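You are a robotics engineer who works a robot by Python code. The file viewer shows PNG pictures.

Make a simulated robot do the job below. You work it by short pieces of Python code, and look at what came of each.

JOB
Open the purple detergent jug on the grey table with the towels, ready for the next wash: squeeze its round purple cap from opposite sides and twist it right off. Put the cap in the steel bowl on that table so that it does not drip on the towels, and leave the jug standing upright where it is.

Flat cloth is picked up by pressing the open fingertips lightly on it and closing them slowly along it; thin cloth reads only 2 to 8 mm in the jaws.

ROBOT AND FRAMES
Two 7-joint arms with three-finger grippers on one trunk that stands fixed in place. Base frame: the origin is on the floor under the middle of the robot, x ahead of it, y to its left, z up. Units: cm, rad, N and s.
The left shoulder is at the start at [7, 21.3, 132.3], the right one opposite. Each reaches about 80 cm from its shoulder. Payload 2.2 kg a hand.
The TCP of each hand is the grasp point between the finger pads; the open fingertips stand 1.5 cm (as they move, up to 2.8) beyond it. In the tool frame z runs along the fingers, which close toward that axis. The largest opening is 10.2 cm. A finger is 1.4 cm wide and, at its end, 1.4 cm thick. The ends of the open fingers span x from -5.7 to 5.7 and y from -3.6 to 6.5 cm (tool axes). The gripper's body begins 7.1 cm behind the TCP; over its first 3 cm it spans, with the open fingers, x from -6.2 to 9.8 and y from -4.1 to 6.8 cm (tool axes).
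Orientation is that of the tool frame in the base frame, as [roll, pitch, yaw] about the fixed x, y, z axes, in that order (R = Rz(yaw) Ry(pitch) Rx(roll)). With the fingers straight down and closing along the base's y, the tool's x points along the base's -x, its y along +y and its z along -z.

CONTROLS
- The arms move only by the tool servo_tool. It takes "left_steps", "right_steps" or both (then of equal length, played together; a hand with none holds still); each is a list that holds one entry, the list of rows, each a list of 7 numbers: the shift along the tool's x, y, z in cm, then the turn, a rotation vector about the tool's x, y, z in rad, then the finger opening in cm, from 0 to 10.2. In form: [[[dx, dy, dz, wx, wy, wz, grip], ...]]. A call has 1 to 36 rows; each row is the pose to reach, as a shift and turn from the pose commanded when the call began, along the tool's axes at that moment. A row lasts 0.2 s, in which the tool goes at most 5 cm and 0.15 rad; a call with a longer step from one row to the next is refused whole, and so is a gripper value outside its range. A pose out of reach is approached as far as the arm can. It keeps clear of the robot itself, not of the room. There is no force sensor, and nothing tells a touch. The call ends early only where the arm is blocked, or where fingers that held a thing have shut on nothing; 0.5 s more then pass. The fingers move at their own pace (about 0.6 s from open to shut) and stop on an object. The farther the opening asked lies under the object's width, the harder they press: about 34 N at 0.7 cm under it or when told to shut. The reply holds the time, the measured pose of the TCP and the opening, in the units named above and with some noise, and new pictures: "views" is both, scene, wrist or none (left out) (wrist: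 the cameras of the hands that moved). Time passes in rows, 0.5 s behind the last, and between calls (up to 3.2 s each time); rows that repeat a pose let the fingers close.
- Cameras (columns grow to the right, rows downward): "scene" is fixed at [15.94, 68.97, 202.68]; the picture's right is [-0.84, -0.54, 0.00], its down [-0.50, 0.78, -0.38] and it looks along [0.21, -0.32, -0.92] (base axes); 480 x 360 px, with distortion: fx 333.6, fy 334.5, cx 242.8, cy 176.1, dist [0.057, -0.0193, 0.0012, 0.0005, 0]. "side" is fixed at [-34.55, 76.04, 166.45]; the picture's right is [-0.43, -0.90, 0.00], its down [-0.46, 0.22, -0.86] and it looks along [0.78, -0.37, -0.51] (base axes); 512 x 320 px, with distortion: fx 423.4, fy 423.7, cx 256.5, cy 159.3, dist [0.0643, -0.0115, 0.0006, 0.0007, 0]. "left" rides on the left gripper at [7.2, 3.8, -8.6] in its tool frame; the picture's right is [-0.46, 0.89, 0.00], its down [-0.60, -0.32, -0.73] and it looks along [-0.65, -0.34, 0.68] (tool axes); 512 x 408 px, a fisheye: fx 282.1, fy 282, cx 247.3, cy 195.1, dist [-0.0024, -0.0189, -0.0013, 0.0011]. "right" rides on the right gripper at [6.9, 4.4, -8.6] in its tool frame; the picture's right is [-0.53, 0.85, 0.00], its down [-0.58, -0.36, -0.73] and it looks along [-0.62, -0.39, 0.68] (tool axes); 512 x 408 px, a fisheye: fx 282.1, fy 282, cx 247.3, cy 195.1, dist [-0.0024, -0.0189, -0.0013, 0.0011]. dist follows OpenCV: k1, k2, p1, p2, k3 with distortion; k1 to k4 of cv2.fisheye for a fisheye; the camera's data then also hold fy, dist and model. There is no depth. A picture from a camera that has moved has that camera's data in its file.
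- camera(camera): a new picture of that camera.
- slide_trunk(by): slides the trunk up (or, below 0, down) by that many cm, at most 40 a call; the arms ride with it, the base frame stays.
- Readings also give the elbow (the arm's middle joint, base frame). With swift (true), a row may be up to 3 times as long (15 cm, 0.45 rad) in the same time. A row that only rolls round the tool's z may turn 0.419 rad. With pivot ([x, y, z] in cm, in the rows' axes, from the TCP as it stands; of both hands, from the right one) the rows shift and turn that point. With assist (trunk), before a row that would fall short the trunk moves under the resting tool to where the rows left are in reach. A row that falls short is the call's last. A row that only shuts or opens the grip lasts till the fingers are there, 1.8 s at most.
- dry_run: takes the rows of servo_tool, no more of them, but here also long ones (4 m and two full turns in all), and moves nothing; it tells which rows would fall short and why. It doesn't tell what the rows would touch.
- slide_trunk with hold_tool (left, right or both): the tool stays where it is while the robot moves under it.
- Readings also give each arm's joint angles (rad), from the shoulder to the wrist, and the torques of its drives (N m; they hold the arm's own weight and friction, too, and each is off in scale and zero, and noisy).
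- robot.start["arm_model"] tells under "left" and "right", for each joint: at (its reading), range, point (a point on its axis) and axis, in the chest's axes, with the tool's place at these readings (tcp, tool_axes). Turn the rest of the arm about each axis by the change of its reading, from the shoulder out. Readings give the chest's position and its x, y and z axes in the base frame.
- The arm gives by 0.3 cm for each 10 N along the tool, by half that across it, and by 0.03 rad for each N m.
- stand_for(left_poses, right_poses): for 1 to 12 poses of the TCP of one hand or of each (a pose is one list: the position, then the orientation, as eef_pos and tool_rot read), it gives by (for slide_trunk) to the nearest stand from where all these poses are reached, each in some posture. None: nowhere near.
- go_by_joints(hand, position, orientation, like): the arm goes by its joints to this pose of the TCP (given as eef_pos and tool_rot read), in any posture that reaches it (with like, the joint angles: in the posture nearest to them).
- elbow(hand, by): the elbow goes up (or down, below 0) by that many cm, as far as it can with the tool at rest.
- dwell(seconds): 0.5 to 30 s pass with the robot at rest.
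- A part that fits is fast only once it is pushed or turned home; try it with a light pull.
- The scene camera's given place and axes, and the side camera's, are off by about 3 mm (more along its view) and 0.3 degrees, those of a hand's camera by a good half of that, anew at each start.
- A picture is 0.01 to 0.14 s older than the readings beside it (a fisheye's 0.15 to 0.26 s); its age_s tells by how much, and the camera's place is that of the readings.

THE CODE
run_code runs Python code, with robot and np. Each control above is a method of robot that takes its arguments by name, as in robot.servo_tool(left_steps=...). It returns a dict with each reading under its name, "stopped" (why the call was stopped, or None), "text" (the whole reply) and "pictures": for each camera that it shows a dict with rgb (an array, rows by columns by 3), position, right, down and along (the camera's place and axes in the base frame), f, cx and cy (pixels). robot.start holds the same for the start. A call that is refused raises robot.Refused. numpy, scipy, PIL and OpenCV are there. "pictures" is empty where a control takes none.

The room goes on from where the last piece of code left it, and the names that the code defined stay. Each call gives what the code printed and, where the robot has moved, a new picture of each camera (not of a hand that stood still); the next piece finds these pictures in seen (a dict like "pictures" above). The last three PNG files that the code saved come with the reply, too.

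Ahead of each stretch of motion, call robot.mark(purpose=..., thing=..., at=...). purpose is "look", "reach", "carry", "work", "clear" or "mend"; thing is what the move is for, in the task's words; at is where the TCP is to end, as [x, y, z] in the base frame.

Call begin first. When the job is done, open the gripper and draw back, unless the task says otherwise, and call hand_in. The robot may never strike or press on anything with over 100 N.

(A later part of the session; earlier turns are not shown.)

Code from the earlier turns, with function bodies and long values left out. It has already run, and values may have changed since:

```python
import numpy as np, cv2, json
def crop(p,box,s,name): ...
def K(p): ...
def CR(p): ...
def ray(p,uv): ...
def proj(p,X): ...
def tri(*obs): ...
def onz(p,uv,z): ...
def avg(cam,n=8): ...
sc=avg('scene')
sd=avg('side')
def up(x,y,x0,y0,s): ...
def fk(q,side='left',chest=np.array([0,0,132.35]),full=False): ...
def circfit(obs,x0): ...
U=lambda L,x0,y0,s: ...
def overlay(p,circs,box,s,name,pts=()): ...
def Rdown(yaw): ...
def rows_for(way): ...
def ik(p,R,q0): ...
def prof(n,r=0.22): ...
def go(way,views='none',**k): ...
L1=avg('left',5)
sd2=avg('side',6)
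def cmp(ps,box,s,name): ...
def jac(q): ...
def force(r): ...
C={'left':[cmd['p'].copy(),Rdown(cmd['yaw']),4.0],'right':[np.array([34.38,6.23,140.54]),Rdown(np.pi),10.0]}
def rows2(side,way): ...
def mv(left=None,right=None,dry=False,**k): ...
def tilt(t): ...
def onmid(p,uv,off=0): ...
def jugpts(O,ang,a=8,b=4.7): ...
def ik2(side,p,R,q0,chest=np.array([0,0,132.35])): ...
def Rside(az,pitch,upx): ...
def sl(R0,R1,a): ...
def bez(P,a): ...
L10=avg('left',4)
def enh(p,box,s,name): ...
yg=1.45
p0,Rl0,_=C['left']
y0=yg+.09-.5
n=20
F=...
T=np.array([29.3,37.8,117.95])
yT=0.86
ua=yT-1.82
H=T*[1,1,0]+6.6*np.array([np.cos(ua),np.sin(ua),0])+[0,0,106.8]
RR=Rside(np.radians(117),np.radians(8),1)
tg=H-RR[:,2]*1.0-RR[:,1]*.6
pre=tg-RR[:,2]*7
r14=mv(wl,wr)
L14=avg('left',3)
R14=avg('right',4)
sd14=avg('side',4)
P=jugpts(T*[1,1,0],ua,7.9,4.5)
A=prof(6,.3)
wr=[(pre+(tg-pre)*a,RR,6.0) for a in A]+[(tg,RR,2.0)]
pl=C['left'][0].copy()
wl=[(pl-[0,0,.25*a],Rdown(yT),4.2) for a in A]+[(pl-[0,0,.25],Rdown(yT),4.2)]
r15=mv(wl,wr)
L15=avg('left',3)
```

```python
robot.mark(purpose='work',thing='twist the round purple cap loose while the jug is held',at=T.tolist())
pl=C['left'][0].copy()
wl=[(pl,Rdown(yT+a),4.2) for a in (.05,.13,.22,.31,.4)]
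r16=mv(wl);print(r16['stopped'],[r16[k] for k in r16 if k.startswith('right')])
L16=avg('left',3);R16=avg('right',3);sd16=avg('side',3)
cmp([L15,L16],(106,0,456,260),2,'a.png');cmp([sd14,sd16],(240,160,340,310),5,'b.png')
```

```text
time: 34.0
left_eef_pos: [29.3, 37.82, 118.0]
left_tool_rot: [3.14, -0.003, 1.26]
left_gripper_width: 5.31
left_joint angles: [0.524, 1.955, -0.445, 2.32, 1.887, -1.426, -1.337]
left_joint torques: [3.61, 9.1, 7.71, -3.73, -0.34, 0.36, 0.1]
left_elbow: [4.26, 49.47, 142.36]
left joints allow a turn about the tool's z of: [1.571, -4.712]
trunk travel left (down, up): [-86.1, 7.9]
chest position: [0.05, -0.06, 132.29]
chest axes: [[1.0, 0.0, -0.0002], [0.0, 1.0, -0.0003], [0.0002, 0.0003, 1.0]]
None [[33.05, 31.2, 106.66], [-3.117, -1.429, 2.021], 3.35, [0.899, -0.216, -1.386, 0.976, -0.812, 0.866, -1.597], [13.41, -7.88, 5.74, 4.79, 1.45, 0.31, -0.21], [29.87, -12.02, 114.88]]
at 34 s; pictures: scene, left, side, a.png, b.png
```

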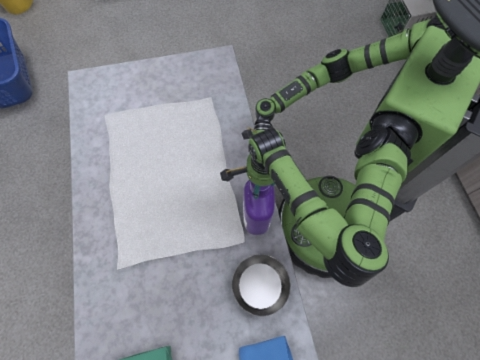

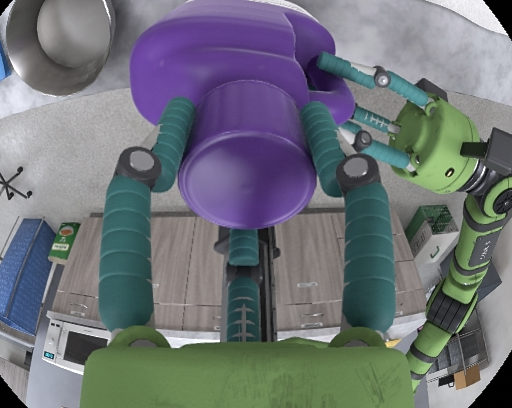

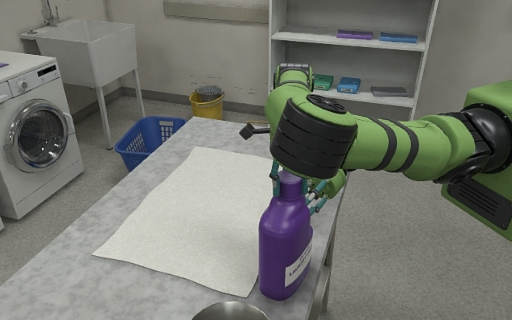

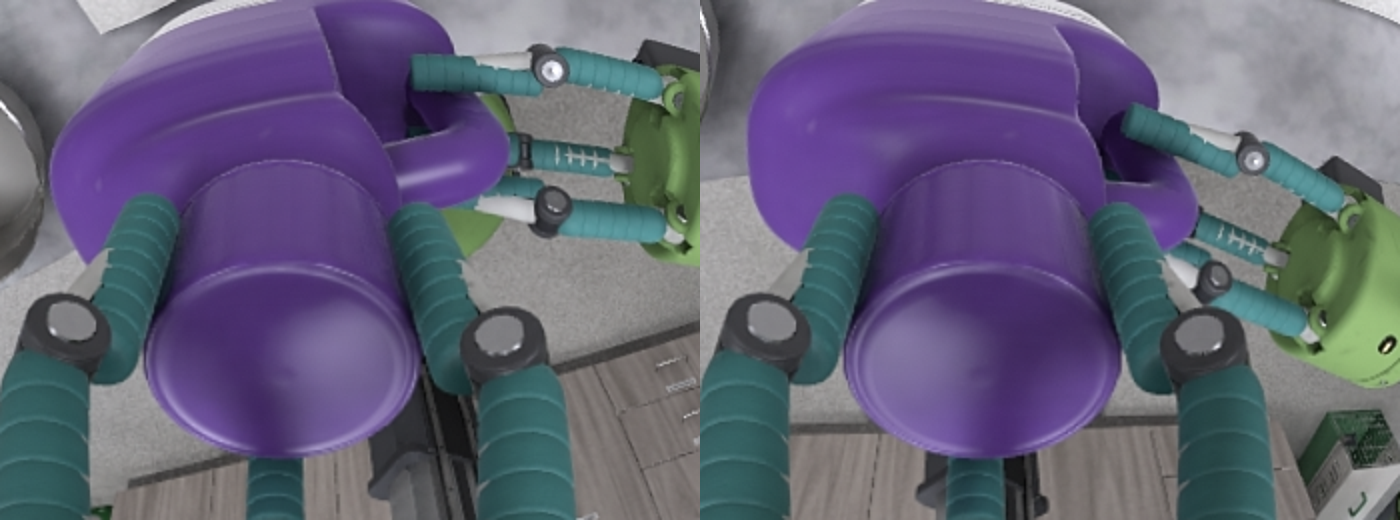

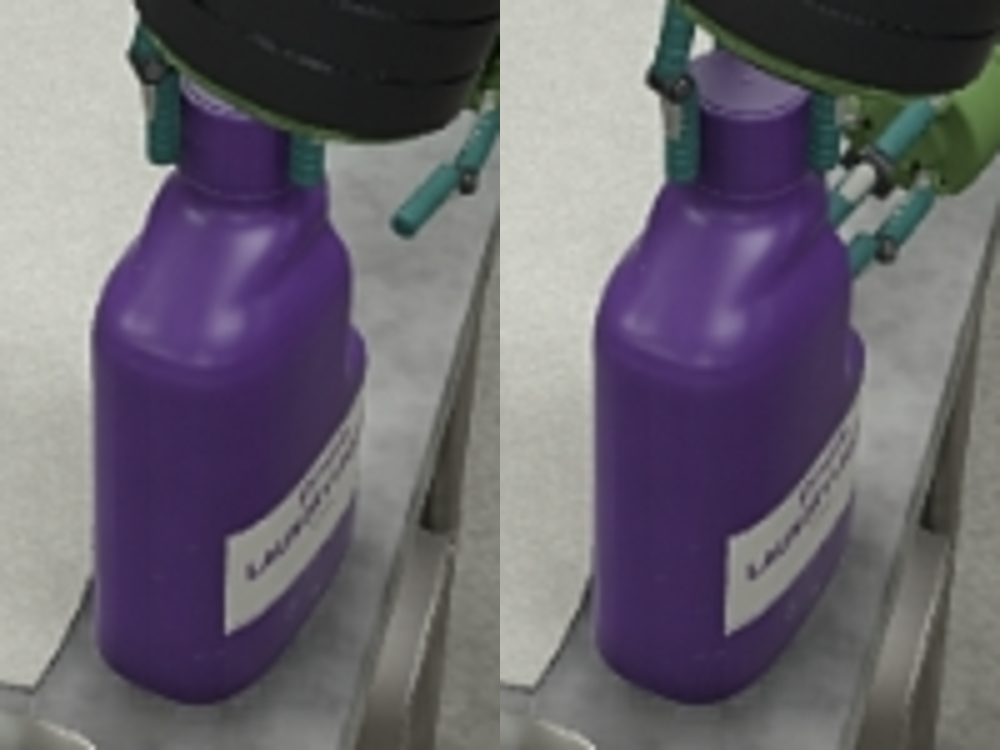

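```python
back=tg-RR[:,2]*11+[0,0,1]
robot.mark(purpose='clear',thing='handle of the purple detergent jug',at=back.tolist())
A=prof(6,.3)
wr=[(tg,RR,6.0)]+[(tg+(back-tg)*a,RR,6.0) for a in A]
wl=[(pl,Rdown(yT+.4),4.2)]+[(pl,Rdown(yT+.4+.15*a),4.2) for a in A]
r17=mv(wl,wr);print(r17['stopped'])
L17=avg('left',3);sd17=avg('side',3)
cmp([L16,L17],(106,0,456,260),2,'a.png');cmp([sd16,sd17],(240,160,340,310),5,'b.png')
```

```text
time: 36.2
left_eef_pos: [29.29, 37.8, 118.01]
left_tool_rot: [3.138, -0.004, 1.403]
left_gripper_width: 5.31
left_joint angles: [0.51, 1.969, -0.442, 2.323, 1.888, -1.41, -1.194]
left_joint torques: [3.79, 9.21, 7.84, -3.06, 0.13, -0.04, -0.06]
left_elbow: [4.19, 49.68, 142.61]
right_eef_pos: [37.85, 21.49, 109.44]
right_tool_rot: [3.109, -1.432, 2.076]
right_gripper_width: 5.84
right_joint angles: [0.974, 0.072, -1.342, 1.208, -0.744, 0.956, -1.552]
right_joint torques: [14.48, -3.15, 5.49, 2.13, 0.96, 0.25, -0.18]
right_elbow: [32.32, -20.52, 115.78]
left joints allow a turn about the tool's z of: [1.745, -4.538]
right joints allow a turn about the tool's z of: [5.411, -1.571]
trunk travel left (down, up): [-86.1, 7.9]
chest position: [0.05, 0.12, 132.42]
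chest axes: [[1.0, 0.0, -0.0005], [0.0, 1.0, -0.0005], [0.0005, 0.0005, 1.0]]
None
at 36 s; pictures: scene, right, left, side, a.png, b.png
```

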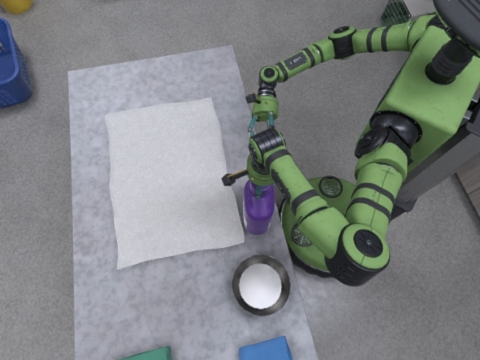

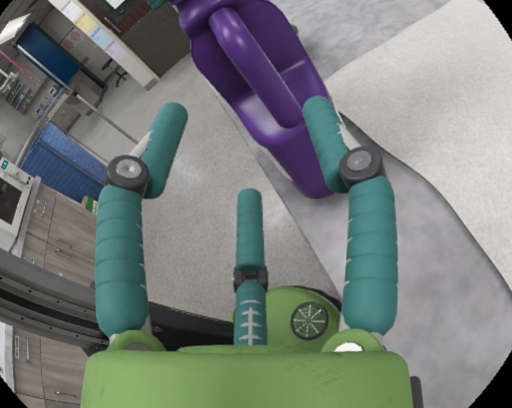

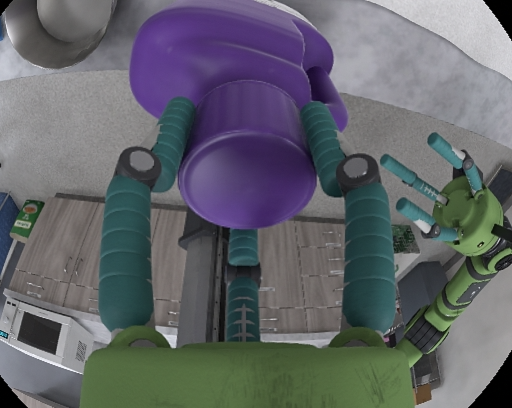

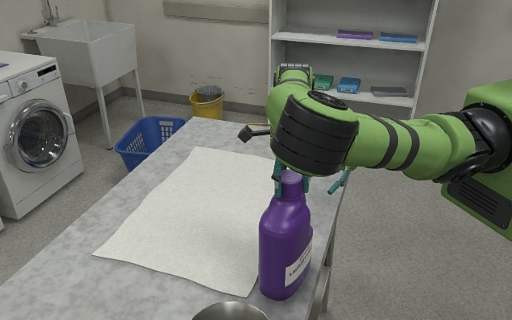

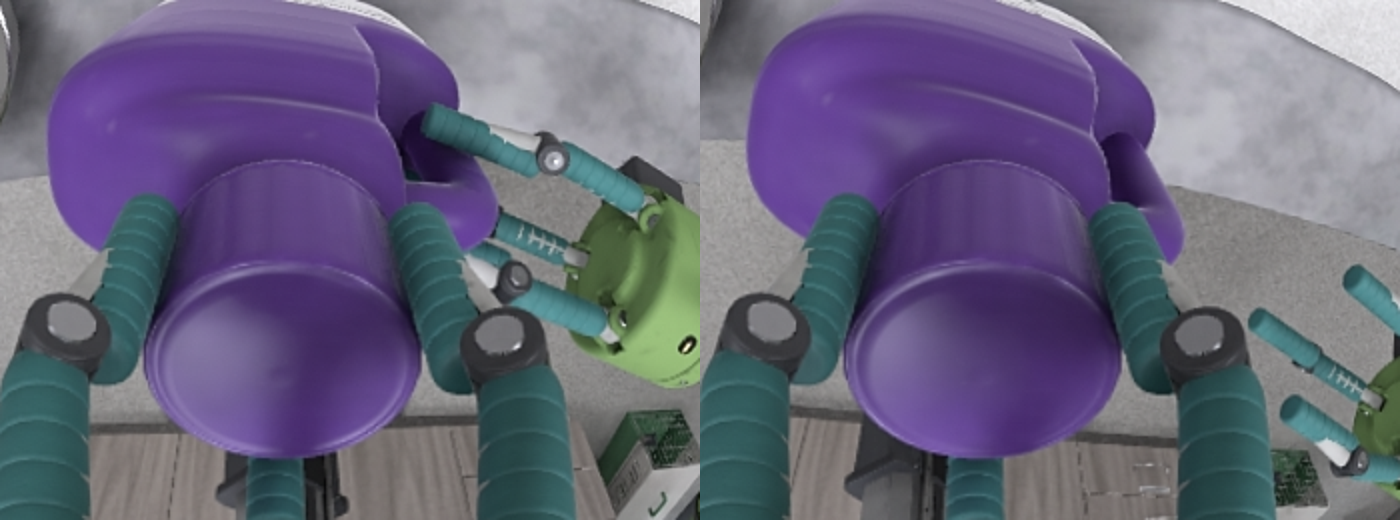

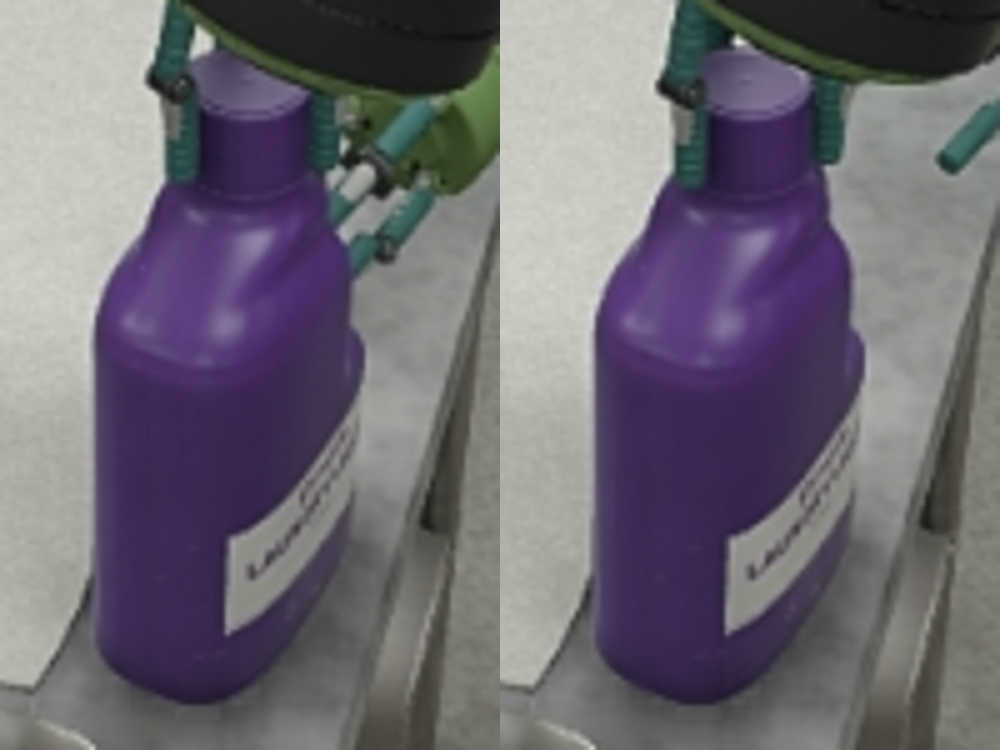

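```python
home=np.array([30.45,70.15,118.0])
robot.mark(purpose='carry',thing='purple detergent jug, back to where it stood',at=home.tolist())
yc=yT+.55
wl=[([29.25,37.7,z],Rdown(yc),4.2) for z in (117.9,118.3,118.8,119.3)]
r18=mv(wl);print(r18['stopped'])
L18=avg('left',3);sd18=avg('side',3)
cmp([L17,L18],(106,0,456,260),2,'a.png');cmp([sd17,sd18],(240,160,340,310),5,'b.png')
```

```text
time: 38.1
left_eef_pos: [29.18, 37.85, 119.32]
left_tool_rot: [-3.142, 0.0, 1.413]
left_gripper_width: 5.31
left_joint angles: [0.52, 1.979, -0.401, 2.316, 1.934, -1.447, -1.19]
left_joint torques: [6.53, 10.28, 10.71, -4.52, 0.02, 0.12, -0.06]
left_elbow: [4.06, 49.49, 143.44]
left joints allow a turn about the tool's z of: [1.745, -4.538]
trunk travel left (down, up): [-86.1, 7.9]
chest position: [0.17, 0.24, 132.36]
chest axes: [[1.0, 0.0, -0.001], [0.0, 1.0, -0.0015], [0.001, 0.0015, 1.0]]
None
at 38 s; pictures: scene, left, side, a.png, b.png
```

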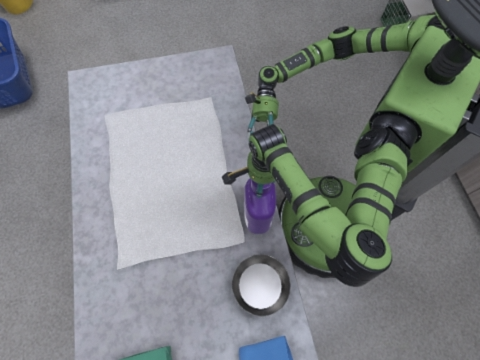

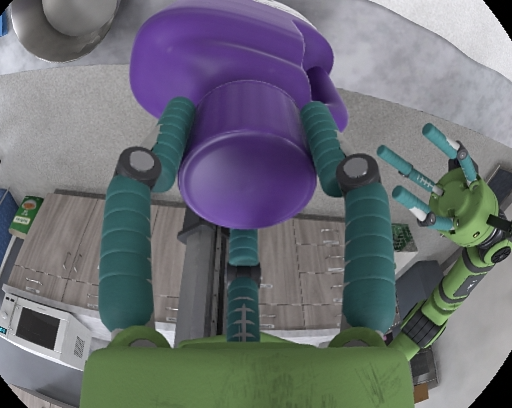

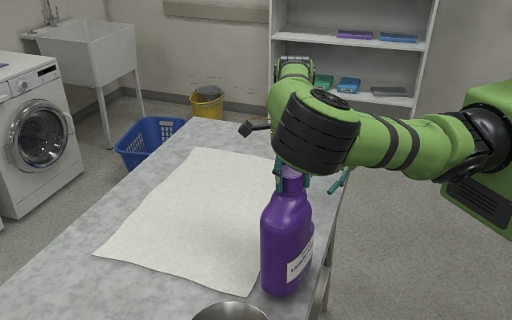

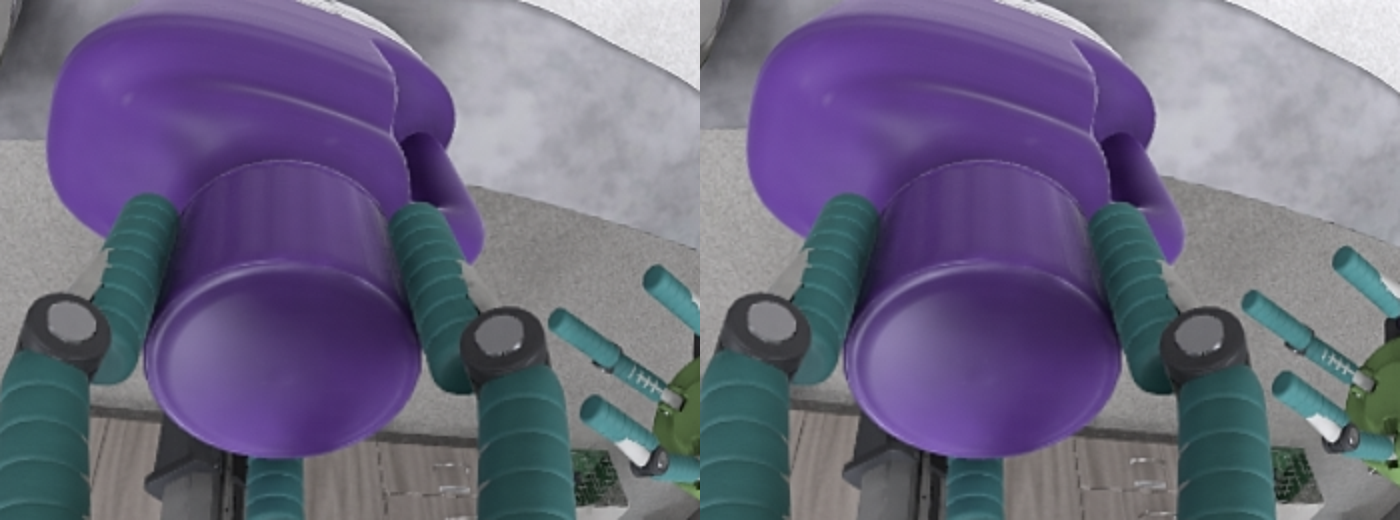

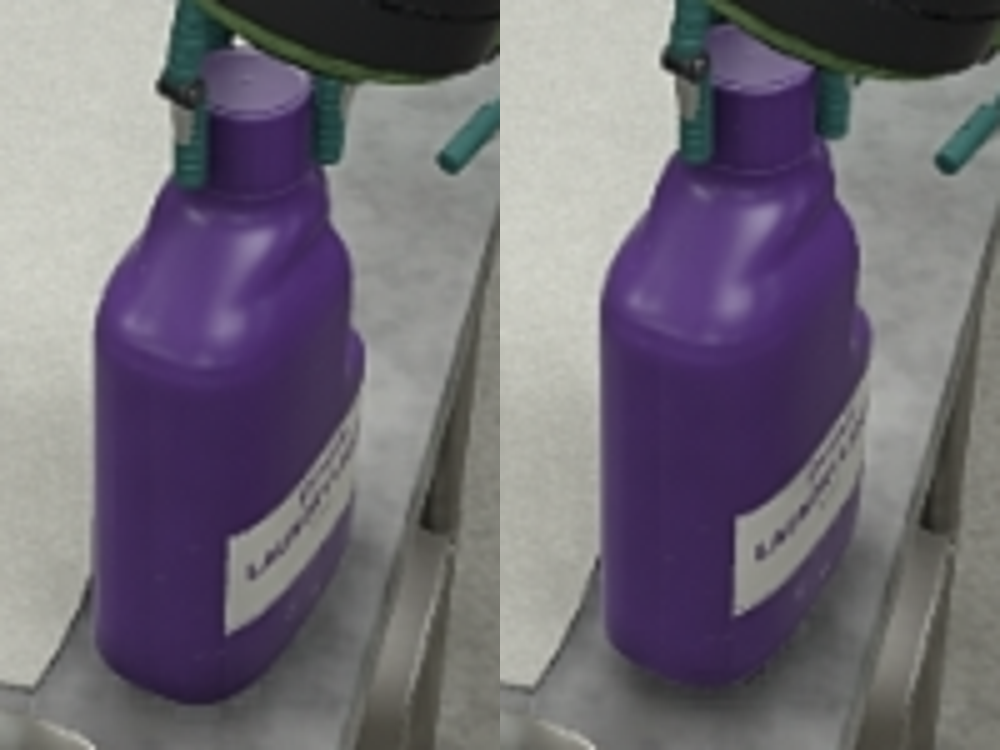

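```python
p0=C['left'][0].copy();yh=yc+0.18
wl=[]
for i,a in enumerate(prof(20,.3)):
    p=bez([p0,[37,48,0],[35.5,65,0],home-[.2,.45,0]],a);p[2]=np.interp(i+1,[0,4,16,20],[119.3,120.6,120.6,119.4]);wl.append((p,Rdown(yc+(yh-yc)*a),4.2))
wl+=[(home+d,Rdown(yh),4.2) for d in ([-.2,-.45,.9],[-.2,-.45,.45],[-.15,-.35,.1],[-.05,-.15,-.25])]
r19=mv(wl);print(r19['stopped'],force(r19))
L19=avg('left',3);sd19=avg('side',4);sc19=avg('scene',3)
cmp([L18,L19],(106,0,456,260),2,'a.png');cmp([sd2,sd19],(70,160,200,320),5,'b.png')
```

```text
time: 43.5
left_eef_pos: [30.32, 69.96, 118.02]
left_tool_rot: [3.141, 0.005, 1.591]
left_gripper_width: 5.31
left_joint angles: [0.066, 1.723, -0.079, 0.942, 1.702, -1.651, -2.187]
left_joint torques: [6.16, 21.38, 8.13, -2.15, -0.37, 0.49, -0.14]
left_elbow: [9.96, 51.4, 137.27]
left joints allow a turn about the tool's z of: [0.698, -5.236]
trunk travel left (down, up): [-86.1, 7.9]
chest position: [0.06, 0.19, 132.37]
chest axes: [[1.0, 0.0, -0.0007], [0.0, 1.0, -0.001], [0.0007, 0.001, 1.0]]
None (array([ 2.08,  3.99,  1.91, -0.69, -0.52,  0.45,  0.23]), np.float64(8.3))
at 43 s; pictures: scene, left, side, a.png, b.png
```

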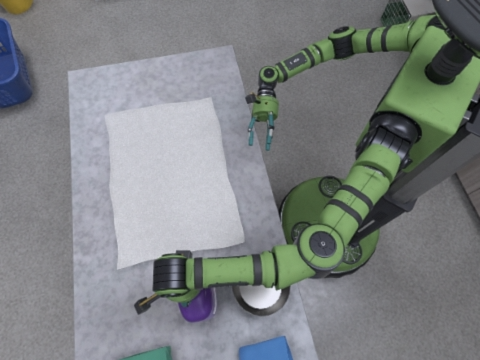

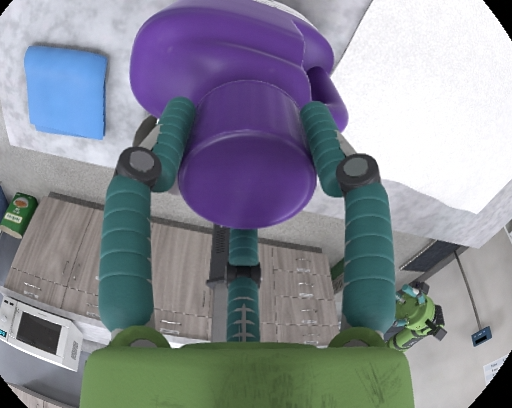

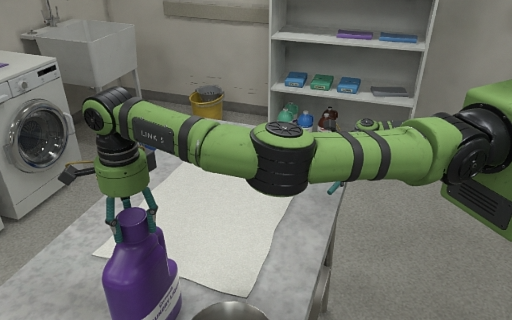

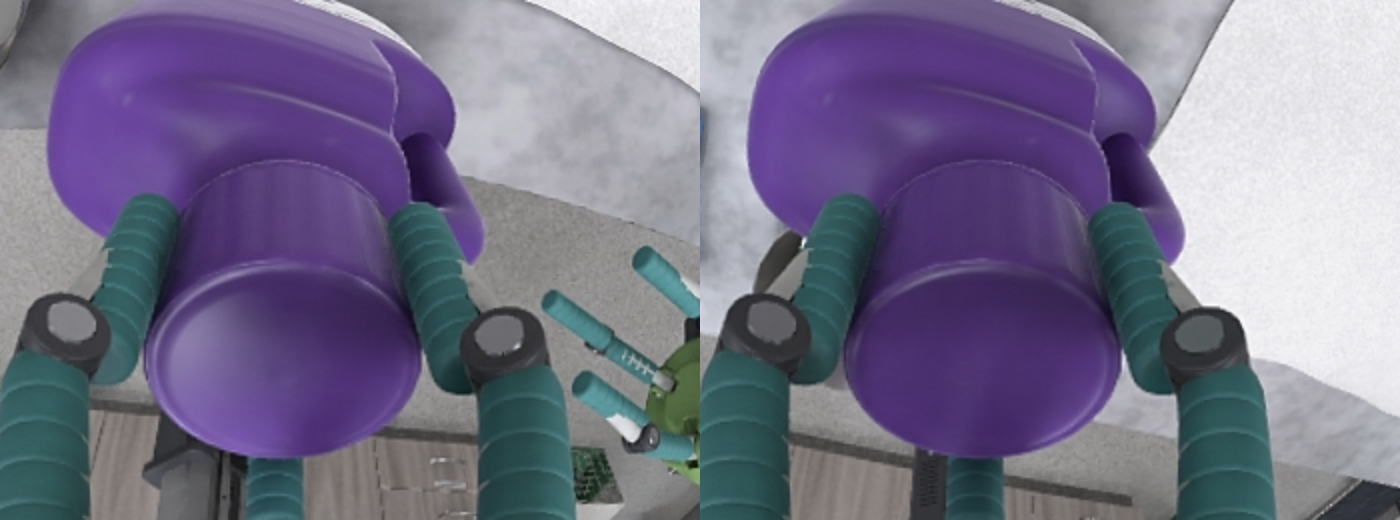

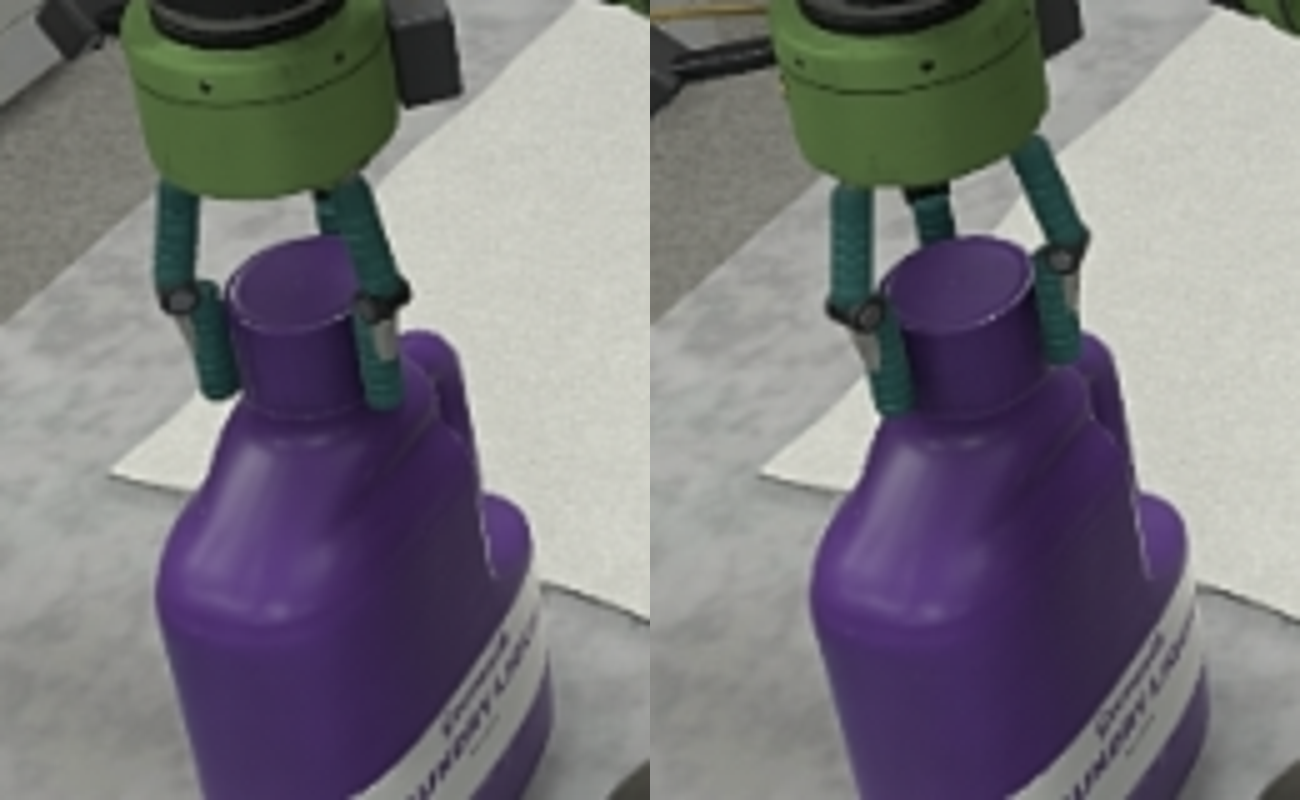

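```python
robot.mark(purpose='work',thing='twist the round purple cap off the jug',at=[30.4,70.05,118.2])
pl=np.array([30.42,70.05,117.4])
wl=[(pl,Rdown(yh+a),4.2) for a in (0.03,.15,.4,.7,1.0,1.3,1.55,1.7)]
r20=mv(wl);print(r20['stopped'],force(r20))
L20=avg('left',3);sd20=avg('side',4)
cmp([sd19,sd20],(70,160,200,320),5,'b.png')
```

```text
time: 46.1
left_eef_pos: [30.41, 69.92, 118.15]
left_tool_rot: [3.14, -0.002, -2.994]
left_gripper_width: 5.31
left_joint angles: [0.026, 1.765, -0.126, 0.942, 1.782, -1.606, -0.492]
left_joint torques: [3.93, 15.98, 5.08, -2.53, -0.03, -0.15, -0.05]
left_elbow: [9.51, 51.11, 138.04]
left joints allow a turn about the tool's z of: [2.443, -3.84]
trunk travel left (down, up): [-86.1, 7.9]
chest position: [0.19, -0.04, 132.26]
chest axes: [[1.0, 0.0, -0.0006], [0.0, 1.0, 0.0003], [0.0006, -0.0003, 1.0]]
None (array([-0.15, -1.41, -1.14, -1.07, -0.18, -0.19,  0.32]), np.float64(-2.7))
at 46 s; pictures: scene, left, side, b.png
```

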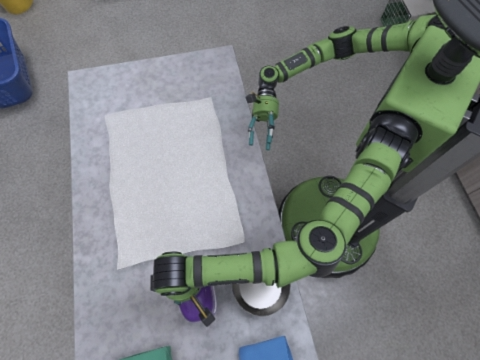

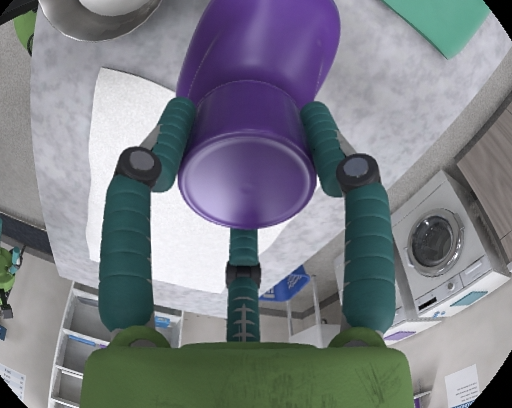

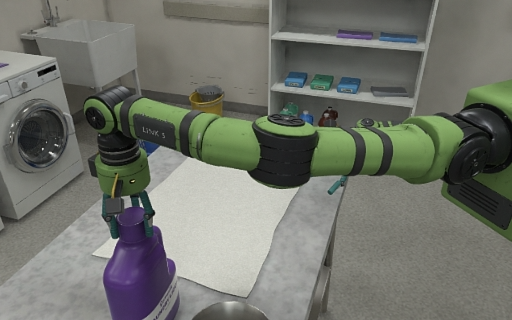

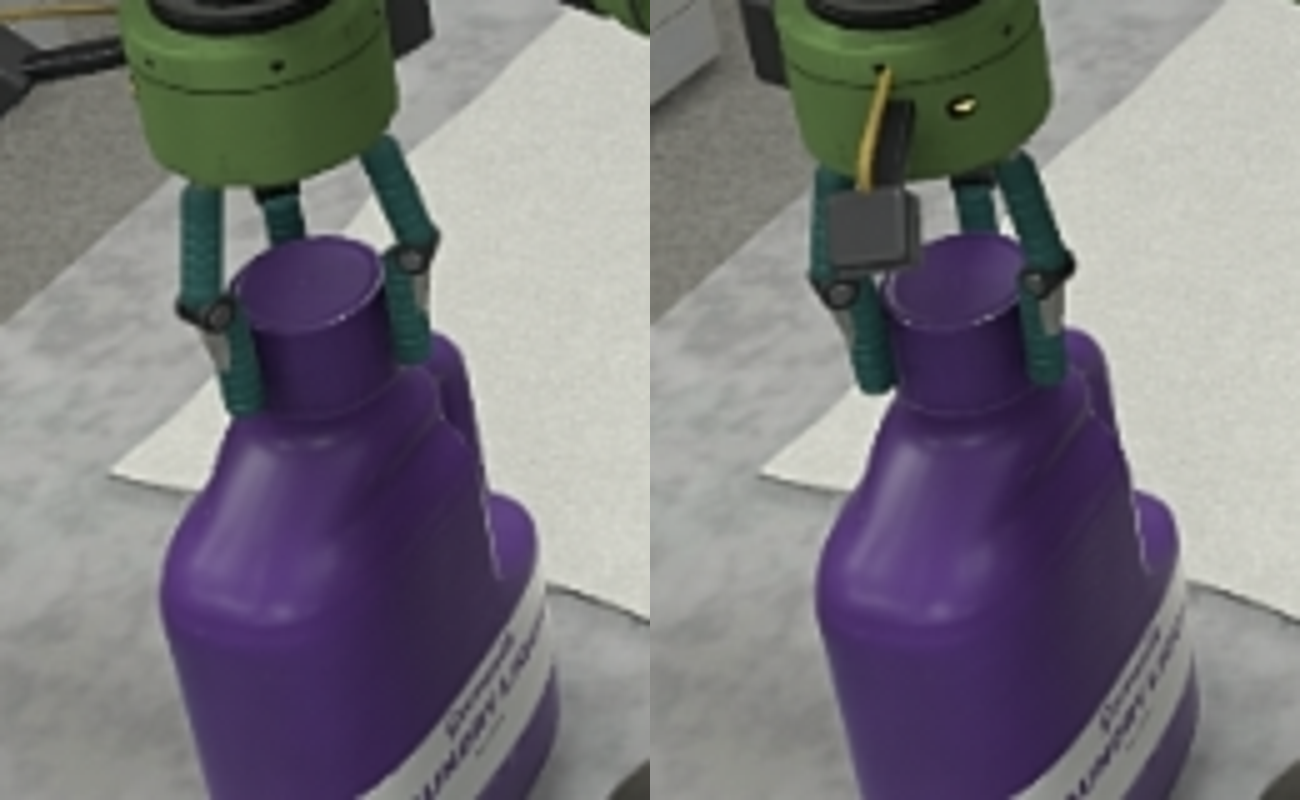

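```python
pl=np.array([30.42,70.0,117.7]);ya=yh+1.7
wl=[(pl,Rdown(ya+a),4.2) for a in (0.12,.4,.75,1.1,1.45,1.8,2.15,2.5,2.85,3.15,3.35,3.42)]
r21=mv(wl);print(r21['stopped'],force(r21))
L21=avg('left',3);sd21=avg('side',4)
for x in (r19,r20,r21): print(fk(x['left_joint angles'])[0].round(2))
cmp([sd20,sd21],(70,160,200,320),5,'b.png')
```

```text
time: 49.0
left_eef_pos: [30.17, 69.92, 118.32]
left_tool_rot: [-3.138, 0.001, 0.429]
left_gripper_width: 5.31
left_joint angles: [-0.105, 1.922, -0.319, 0.939, 2.103, -1.456, 2.869]
left_joint torques: [5.34, 16.85, 6.01, -3.34, 0.58, 0.07, -0.17]
left_elbow: [10.76, 50.06, 141.46]
left joints allow a turn about the tool's z of: [5.934, -0.175]
trunk travel left (down, up): [-86.1, 7.9]
chest position: [-0.03, 0.0, 132.34]
chest axes: [[1.0, 0.0, 0.0002], [0.0, 1.0, -0.0005], [-0.0002, 0.0005, 1.0]]
None (array([ 1.26, -0.54, -0.21, -1.88,  0.43,  0.03,  0.2 ]), np.float64(0.2))
[ 30.21  69.87 118.09]
[ 30.28  69.9  118.11]
[ 30.3   69.87 118.45]
at 49 s; pictures: scene, left, side, b.png
```

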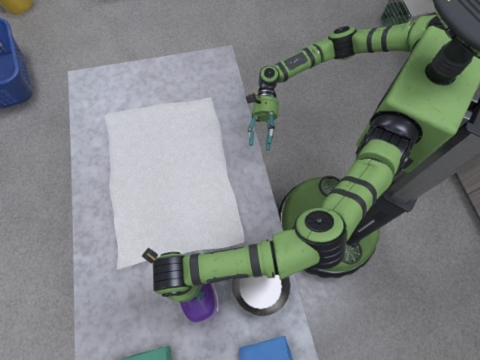

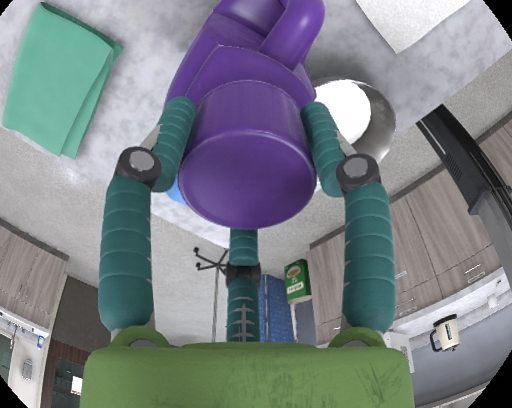

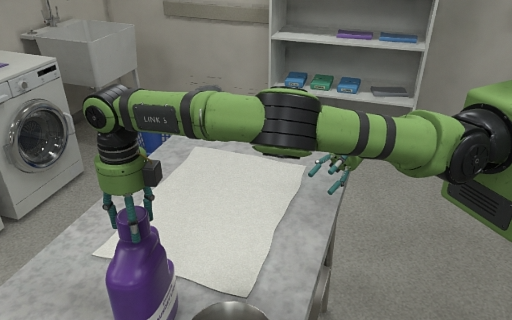

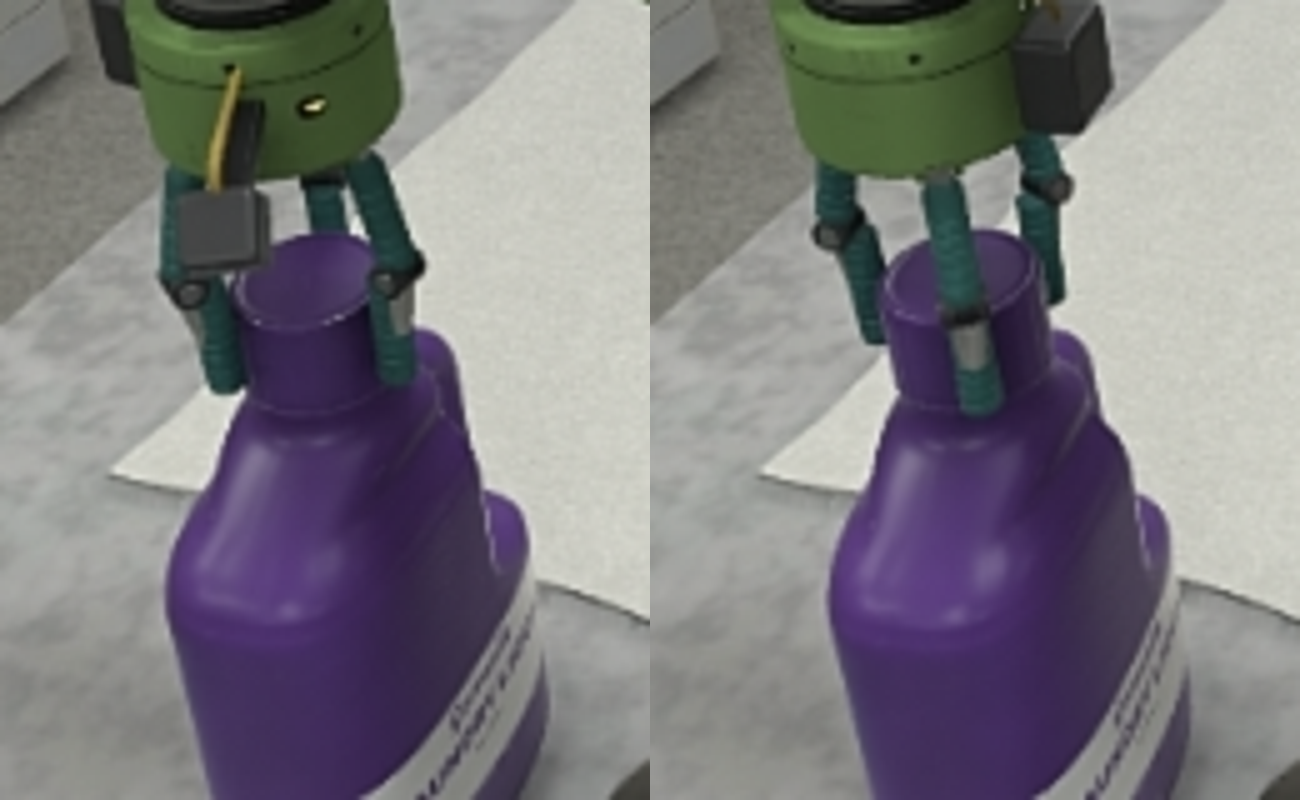

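```python
yb=ya+3.42
wl=[([30.3,69.85,118.2],Rdown(yb),4.2),([30.15,69.6,118.7],Rdown(yb),4.2),([30.1,69.5,119.1],Rdown(yb),4.2)]
r22=mv(wl);print(r22['stopped'],force(r22))
L22=avg('left',3);sd22=avg('side',4);sc22=avg('scene',4)
cmp([sd21,sd22],(70,160,200,320),5,'b.png');cmp([L21,L22],(136,0,376,240),3,'a.png')
```

```text
time: 50.1
left_eef_pos: [30.08, 69.47, 119.68]
left_tool_rot: [-3.138, 0.001, 0.427]
left_gripper_width: 5.31
left_joint angles: [-0.038, 1.946, -0.363, 0.974, 2.103, -1.475, 2.882]
left_joint torques: [4.86, 16.97, 5.88, -2.79, 0.58, -0.27, -0.09]
left_elbow: [9.96, 49.64, 142.76]
left joints allow a turn about the tool's z of: [5.934, -0.175]
trunk travel left (down, up): [-86.1, 7.9]
chest position: [0.01, 0.01, 132.34]
chest axes: [[1.0, 0.0, -0.0001], [0.0, 1.0, -0.0006], [0.0001, 0.0006, 1.0]]
None (array([ 0.78, -0.42, -0.34, -1.33,  0.43, -0.31,  0.28]), np.float64(-0.1))
at 50 s; pictures: scene, left, side, b.png, a.png
```

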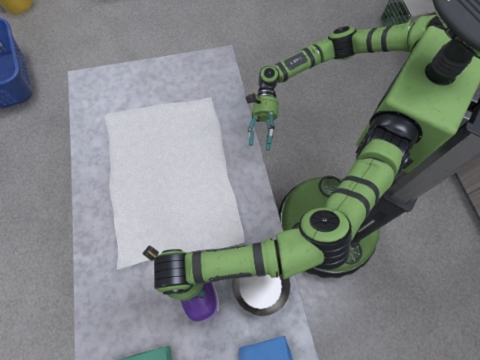

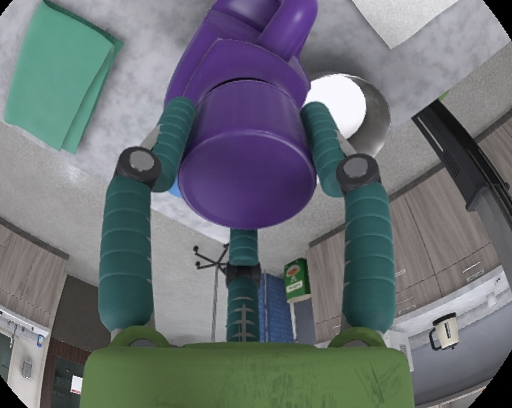

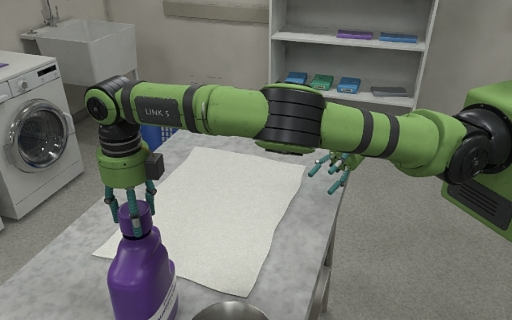

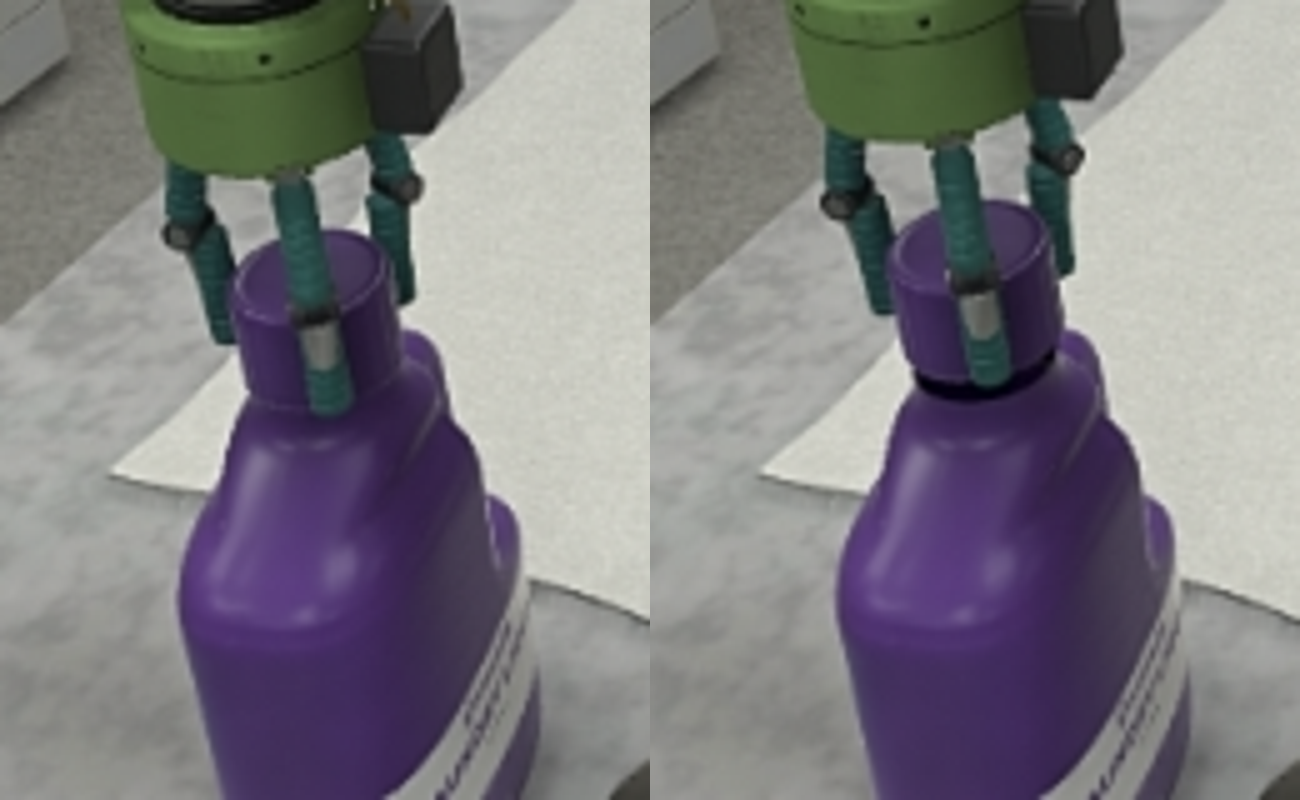

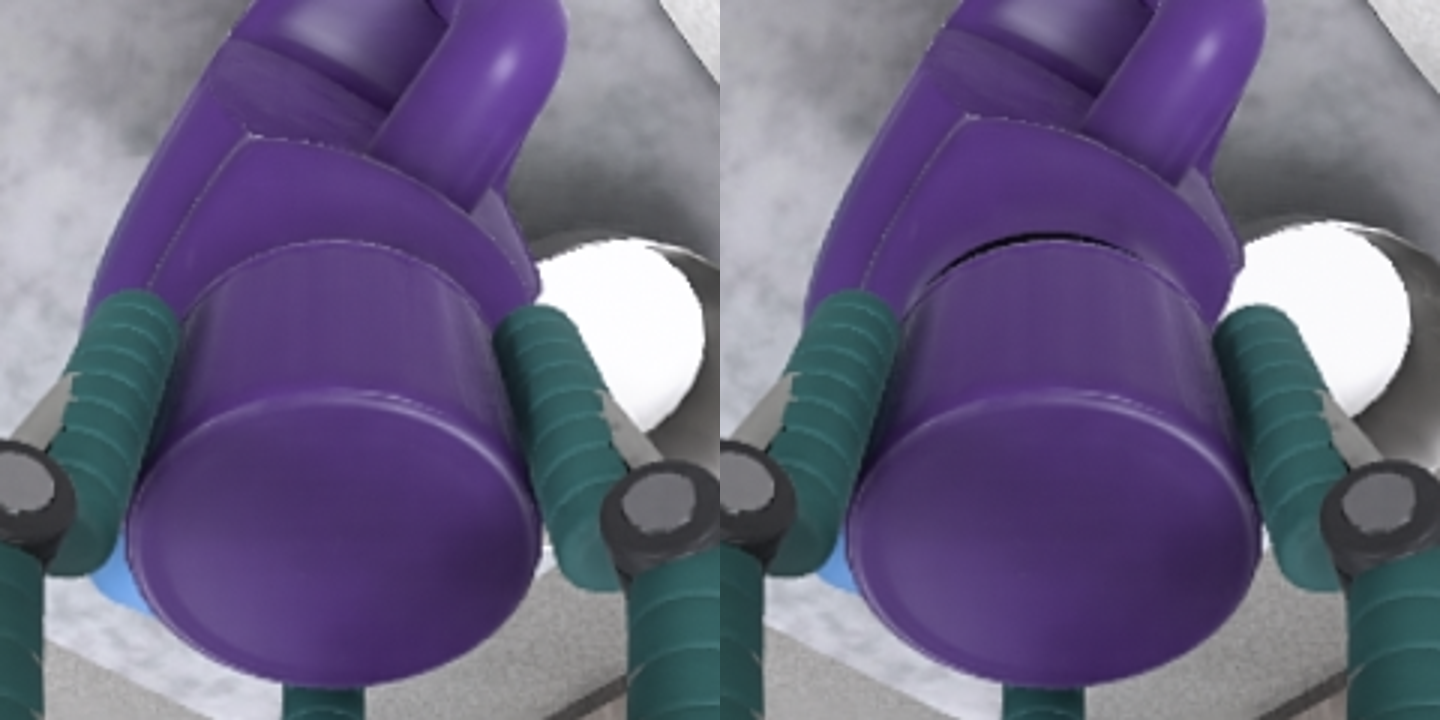

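```python
crop(L14,(10,20,150,160),7,'a.png');crop(L22,(290,60,400,170),8,'b.png')
print(tri((R14,up(812,262,56,0,3)),(sd,(246.5,297.5)),(L10,up(752,497,126,0,4)),(L22,(390,47)),(L20,(101,68))))
print(tri((L1,up(830,428,130,0,4)),(sd,(246.5,297.5)),(L10,up(752,497,126,0,4)),(L22,(390,47)),(L20,(101,68)),(L14,(156,17))))
```

```text
(array([27.59, 49.52, 90.9 ]), [array([-9.7,  6.3]), array([-3.7, -2.2]), array([ 1.3, -0.6]), array([-0.5,  0.3]), array([3.4, 2.2])])
(array([27.13, 49.15, 90.34]), [array([ 2.5, -0. ]), array([-1.3,  0.4]), array([-0.2,  0.5]), array([-0.3,  2.2]), array([ 1.5, -0.6]), array([1.5, 0.5])])
at 50 s; pictures: a.png, b.png
```

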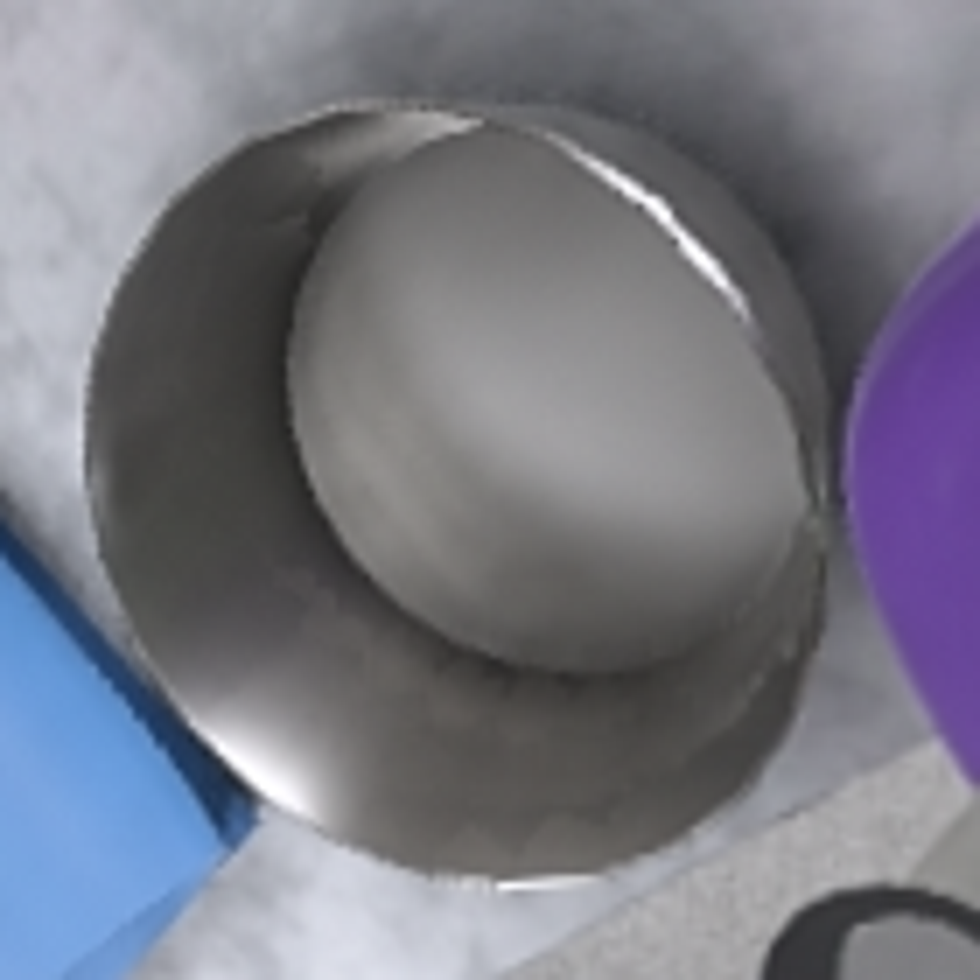

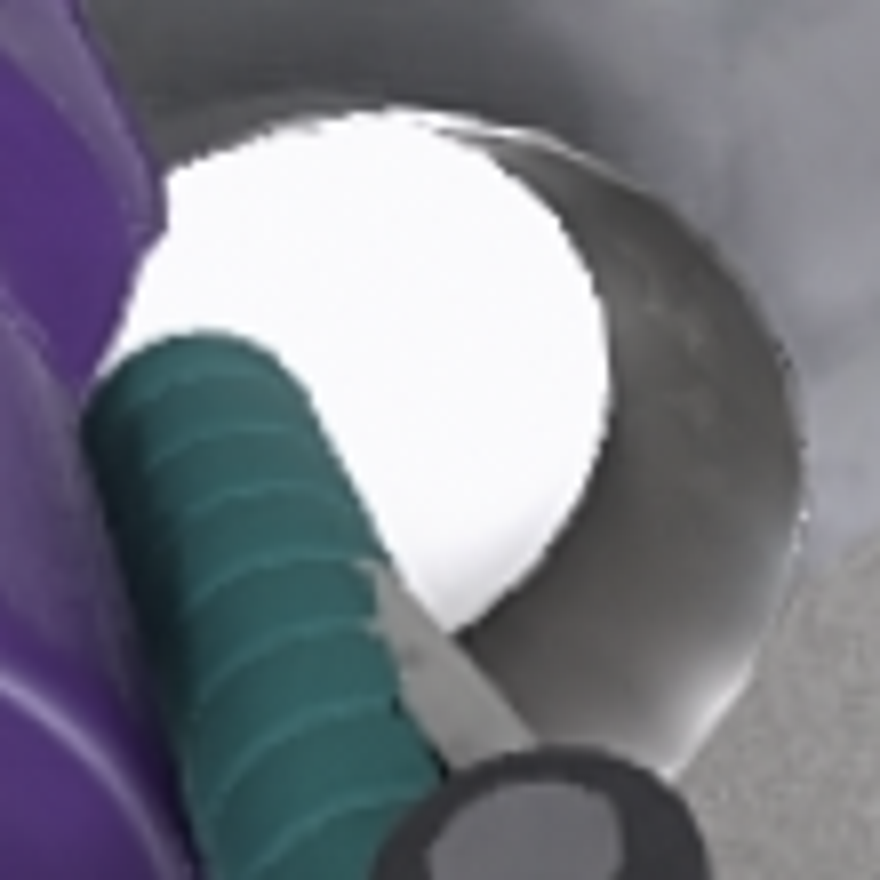

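```python
fl=[(L14,U([(440,138),(350,200),(295,300),(290,420),(335,530),(420,622),(520,665),(620,673),(700,645)],10,20,7)),(L22,U([(490,155),(560,222),(602,320),(607,400),(575,510),(520,585),(460,628)],290,60,8))]
print('floor',circfit(fl,[16,58,90,6.9]),circfit(fl+[(sc,U([(553,320),(595,210),(700,163),(810,207),(853,322),(810,438),(705,484),(600,438)],160,240,7))],[16,58,90,6.9]))
print('rim',circfit([(L14,U([(380,100),(220,155),(110,300),(85,450),(125,630),(250,795),(440,880),(600,882),(780,740),(825,570),(750,320),(655,205),(540,135)],10,20,7)),(L22,U([(400,108),(550,133),(690,220),(785,360),(805,510),(750,685)],290,60,8))],[16,58,95,9]))
B=np.array([15.9,58.0,96.5])
p0=C['left'][0].copy();top=np.array([30.25,69.8,123.0])
wl=[([30.2,69.75,119.9],Rdown(yb),4.2),([30.25,69.8,121.3],Rdown(yb),4.2),(top,Rdown(yb),4.2)]
t=np.linspace(0,1,400);cur=np.array([bez([top,top+[-1,-1,4],[15,57.3,130],[15.9,58,116],B],a) for a in t]);s=np.r_[0,np.cumsum(np.linalg.norm(np.diff(cur,axis=0),axis=1))]
n=16;v=np.interp(np.arange(n),[0,4,10,15],[.5,1,1,.2]);ss=np.cumsum(v)/v.sum()
for a in ss: wl.append((np.array([np.interp(a*s[-1],s,cur[:,k]) for k in range(3)]),Rdown(yb-0.9*min(1,a*1.2)),4.2))
for w in wl: print(np.round(w[0],1))
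mv(wl,dry=True)
```

```text
floor (array([15.79, 58.14, 90.52,  6.76]), np.float64(0.1)) (array([16.04, 58.18, 90.71,  6.76]), np.float64(0.36))
rim (array([15.79, 58.18, 95.88,  8.91]), np.float64(0.2))
[ 30.2  69.8 119.9]
[ 30.2  69.8 121.3]
[ 30.2  69.8 123. ]
[ 29.4  69.1 124.3]
[ 27.9  67.8 125.2]
[ 25.9  66.2 125.7]
[ 23.6  64.3 125.6]
[ 21.1  62.2 124.4]
[ 19.   60.5 122.2]
[ 17.6  59.4 119.2]
[ 16.8  58.7 115.9]
[ 16.3  58.3 112.5]
[ 16.   58.1 109. ]
[ 15.9  58.  105.5]
[ 15.9  58.  102.6]
[ 15.9  58.  100.3]
[15.9 58.  98.4]
[15.9 58.  97.2]
[15.9 58.  96.5]
every row is in reach
at 50 s; pictures: scene, side
```

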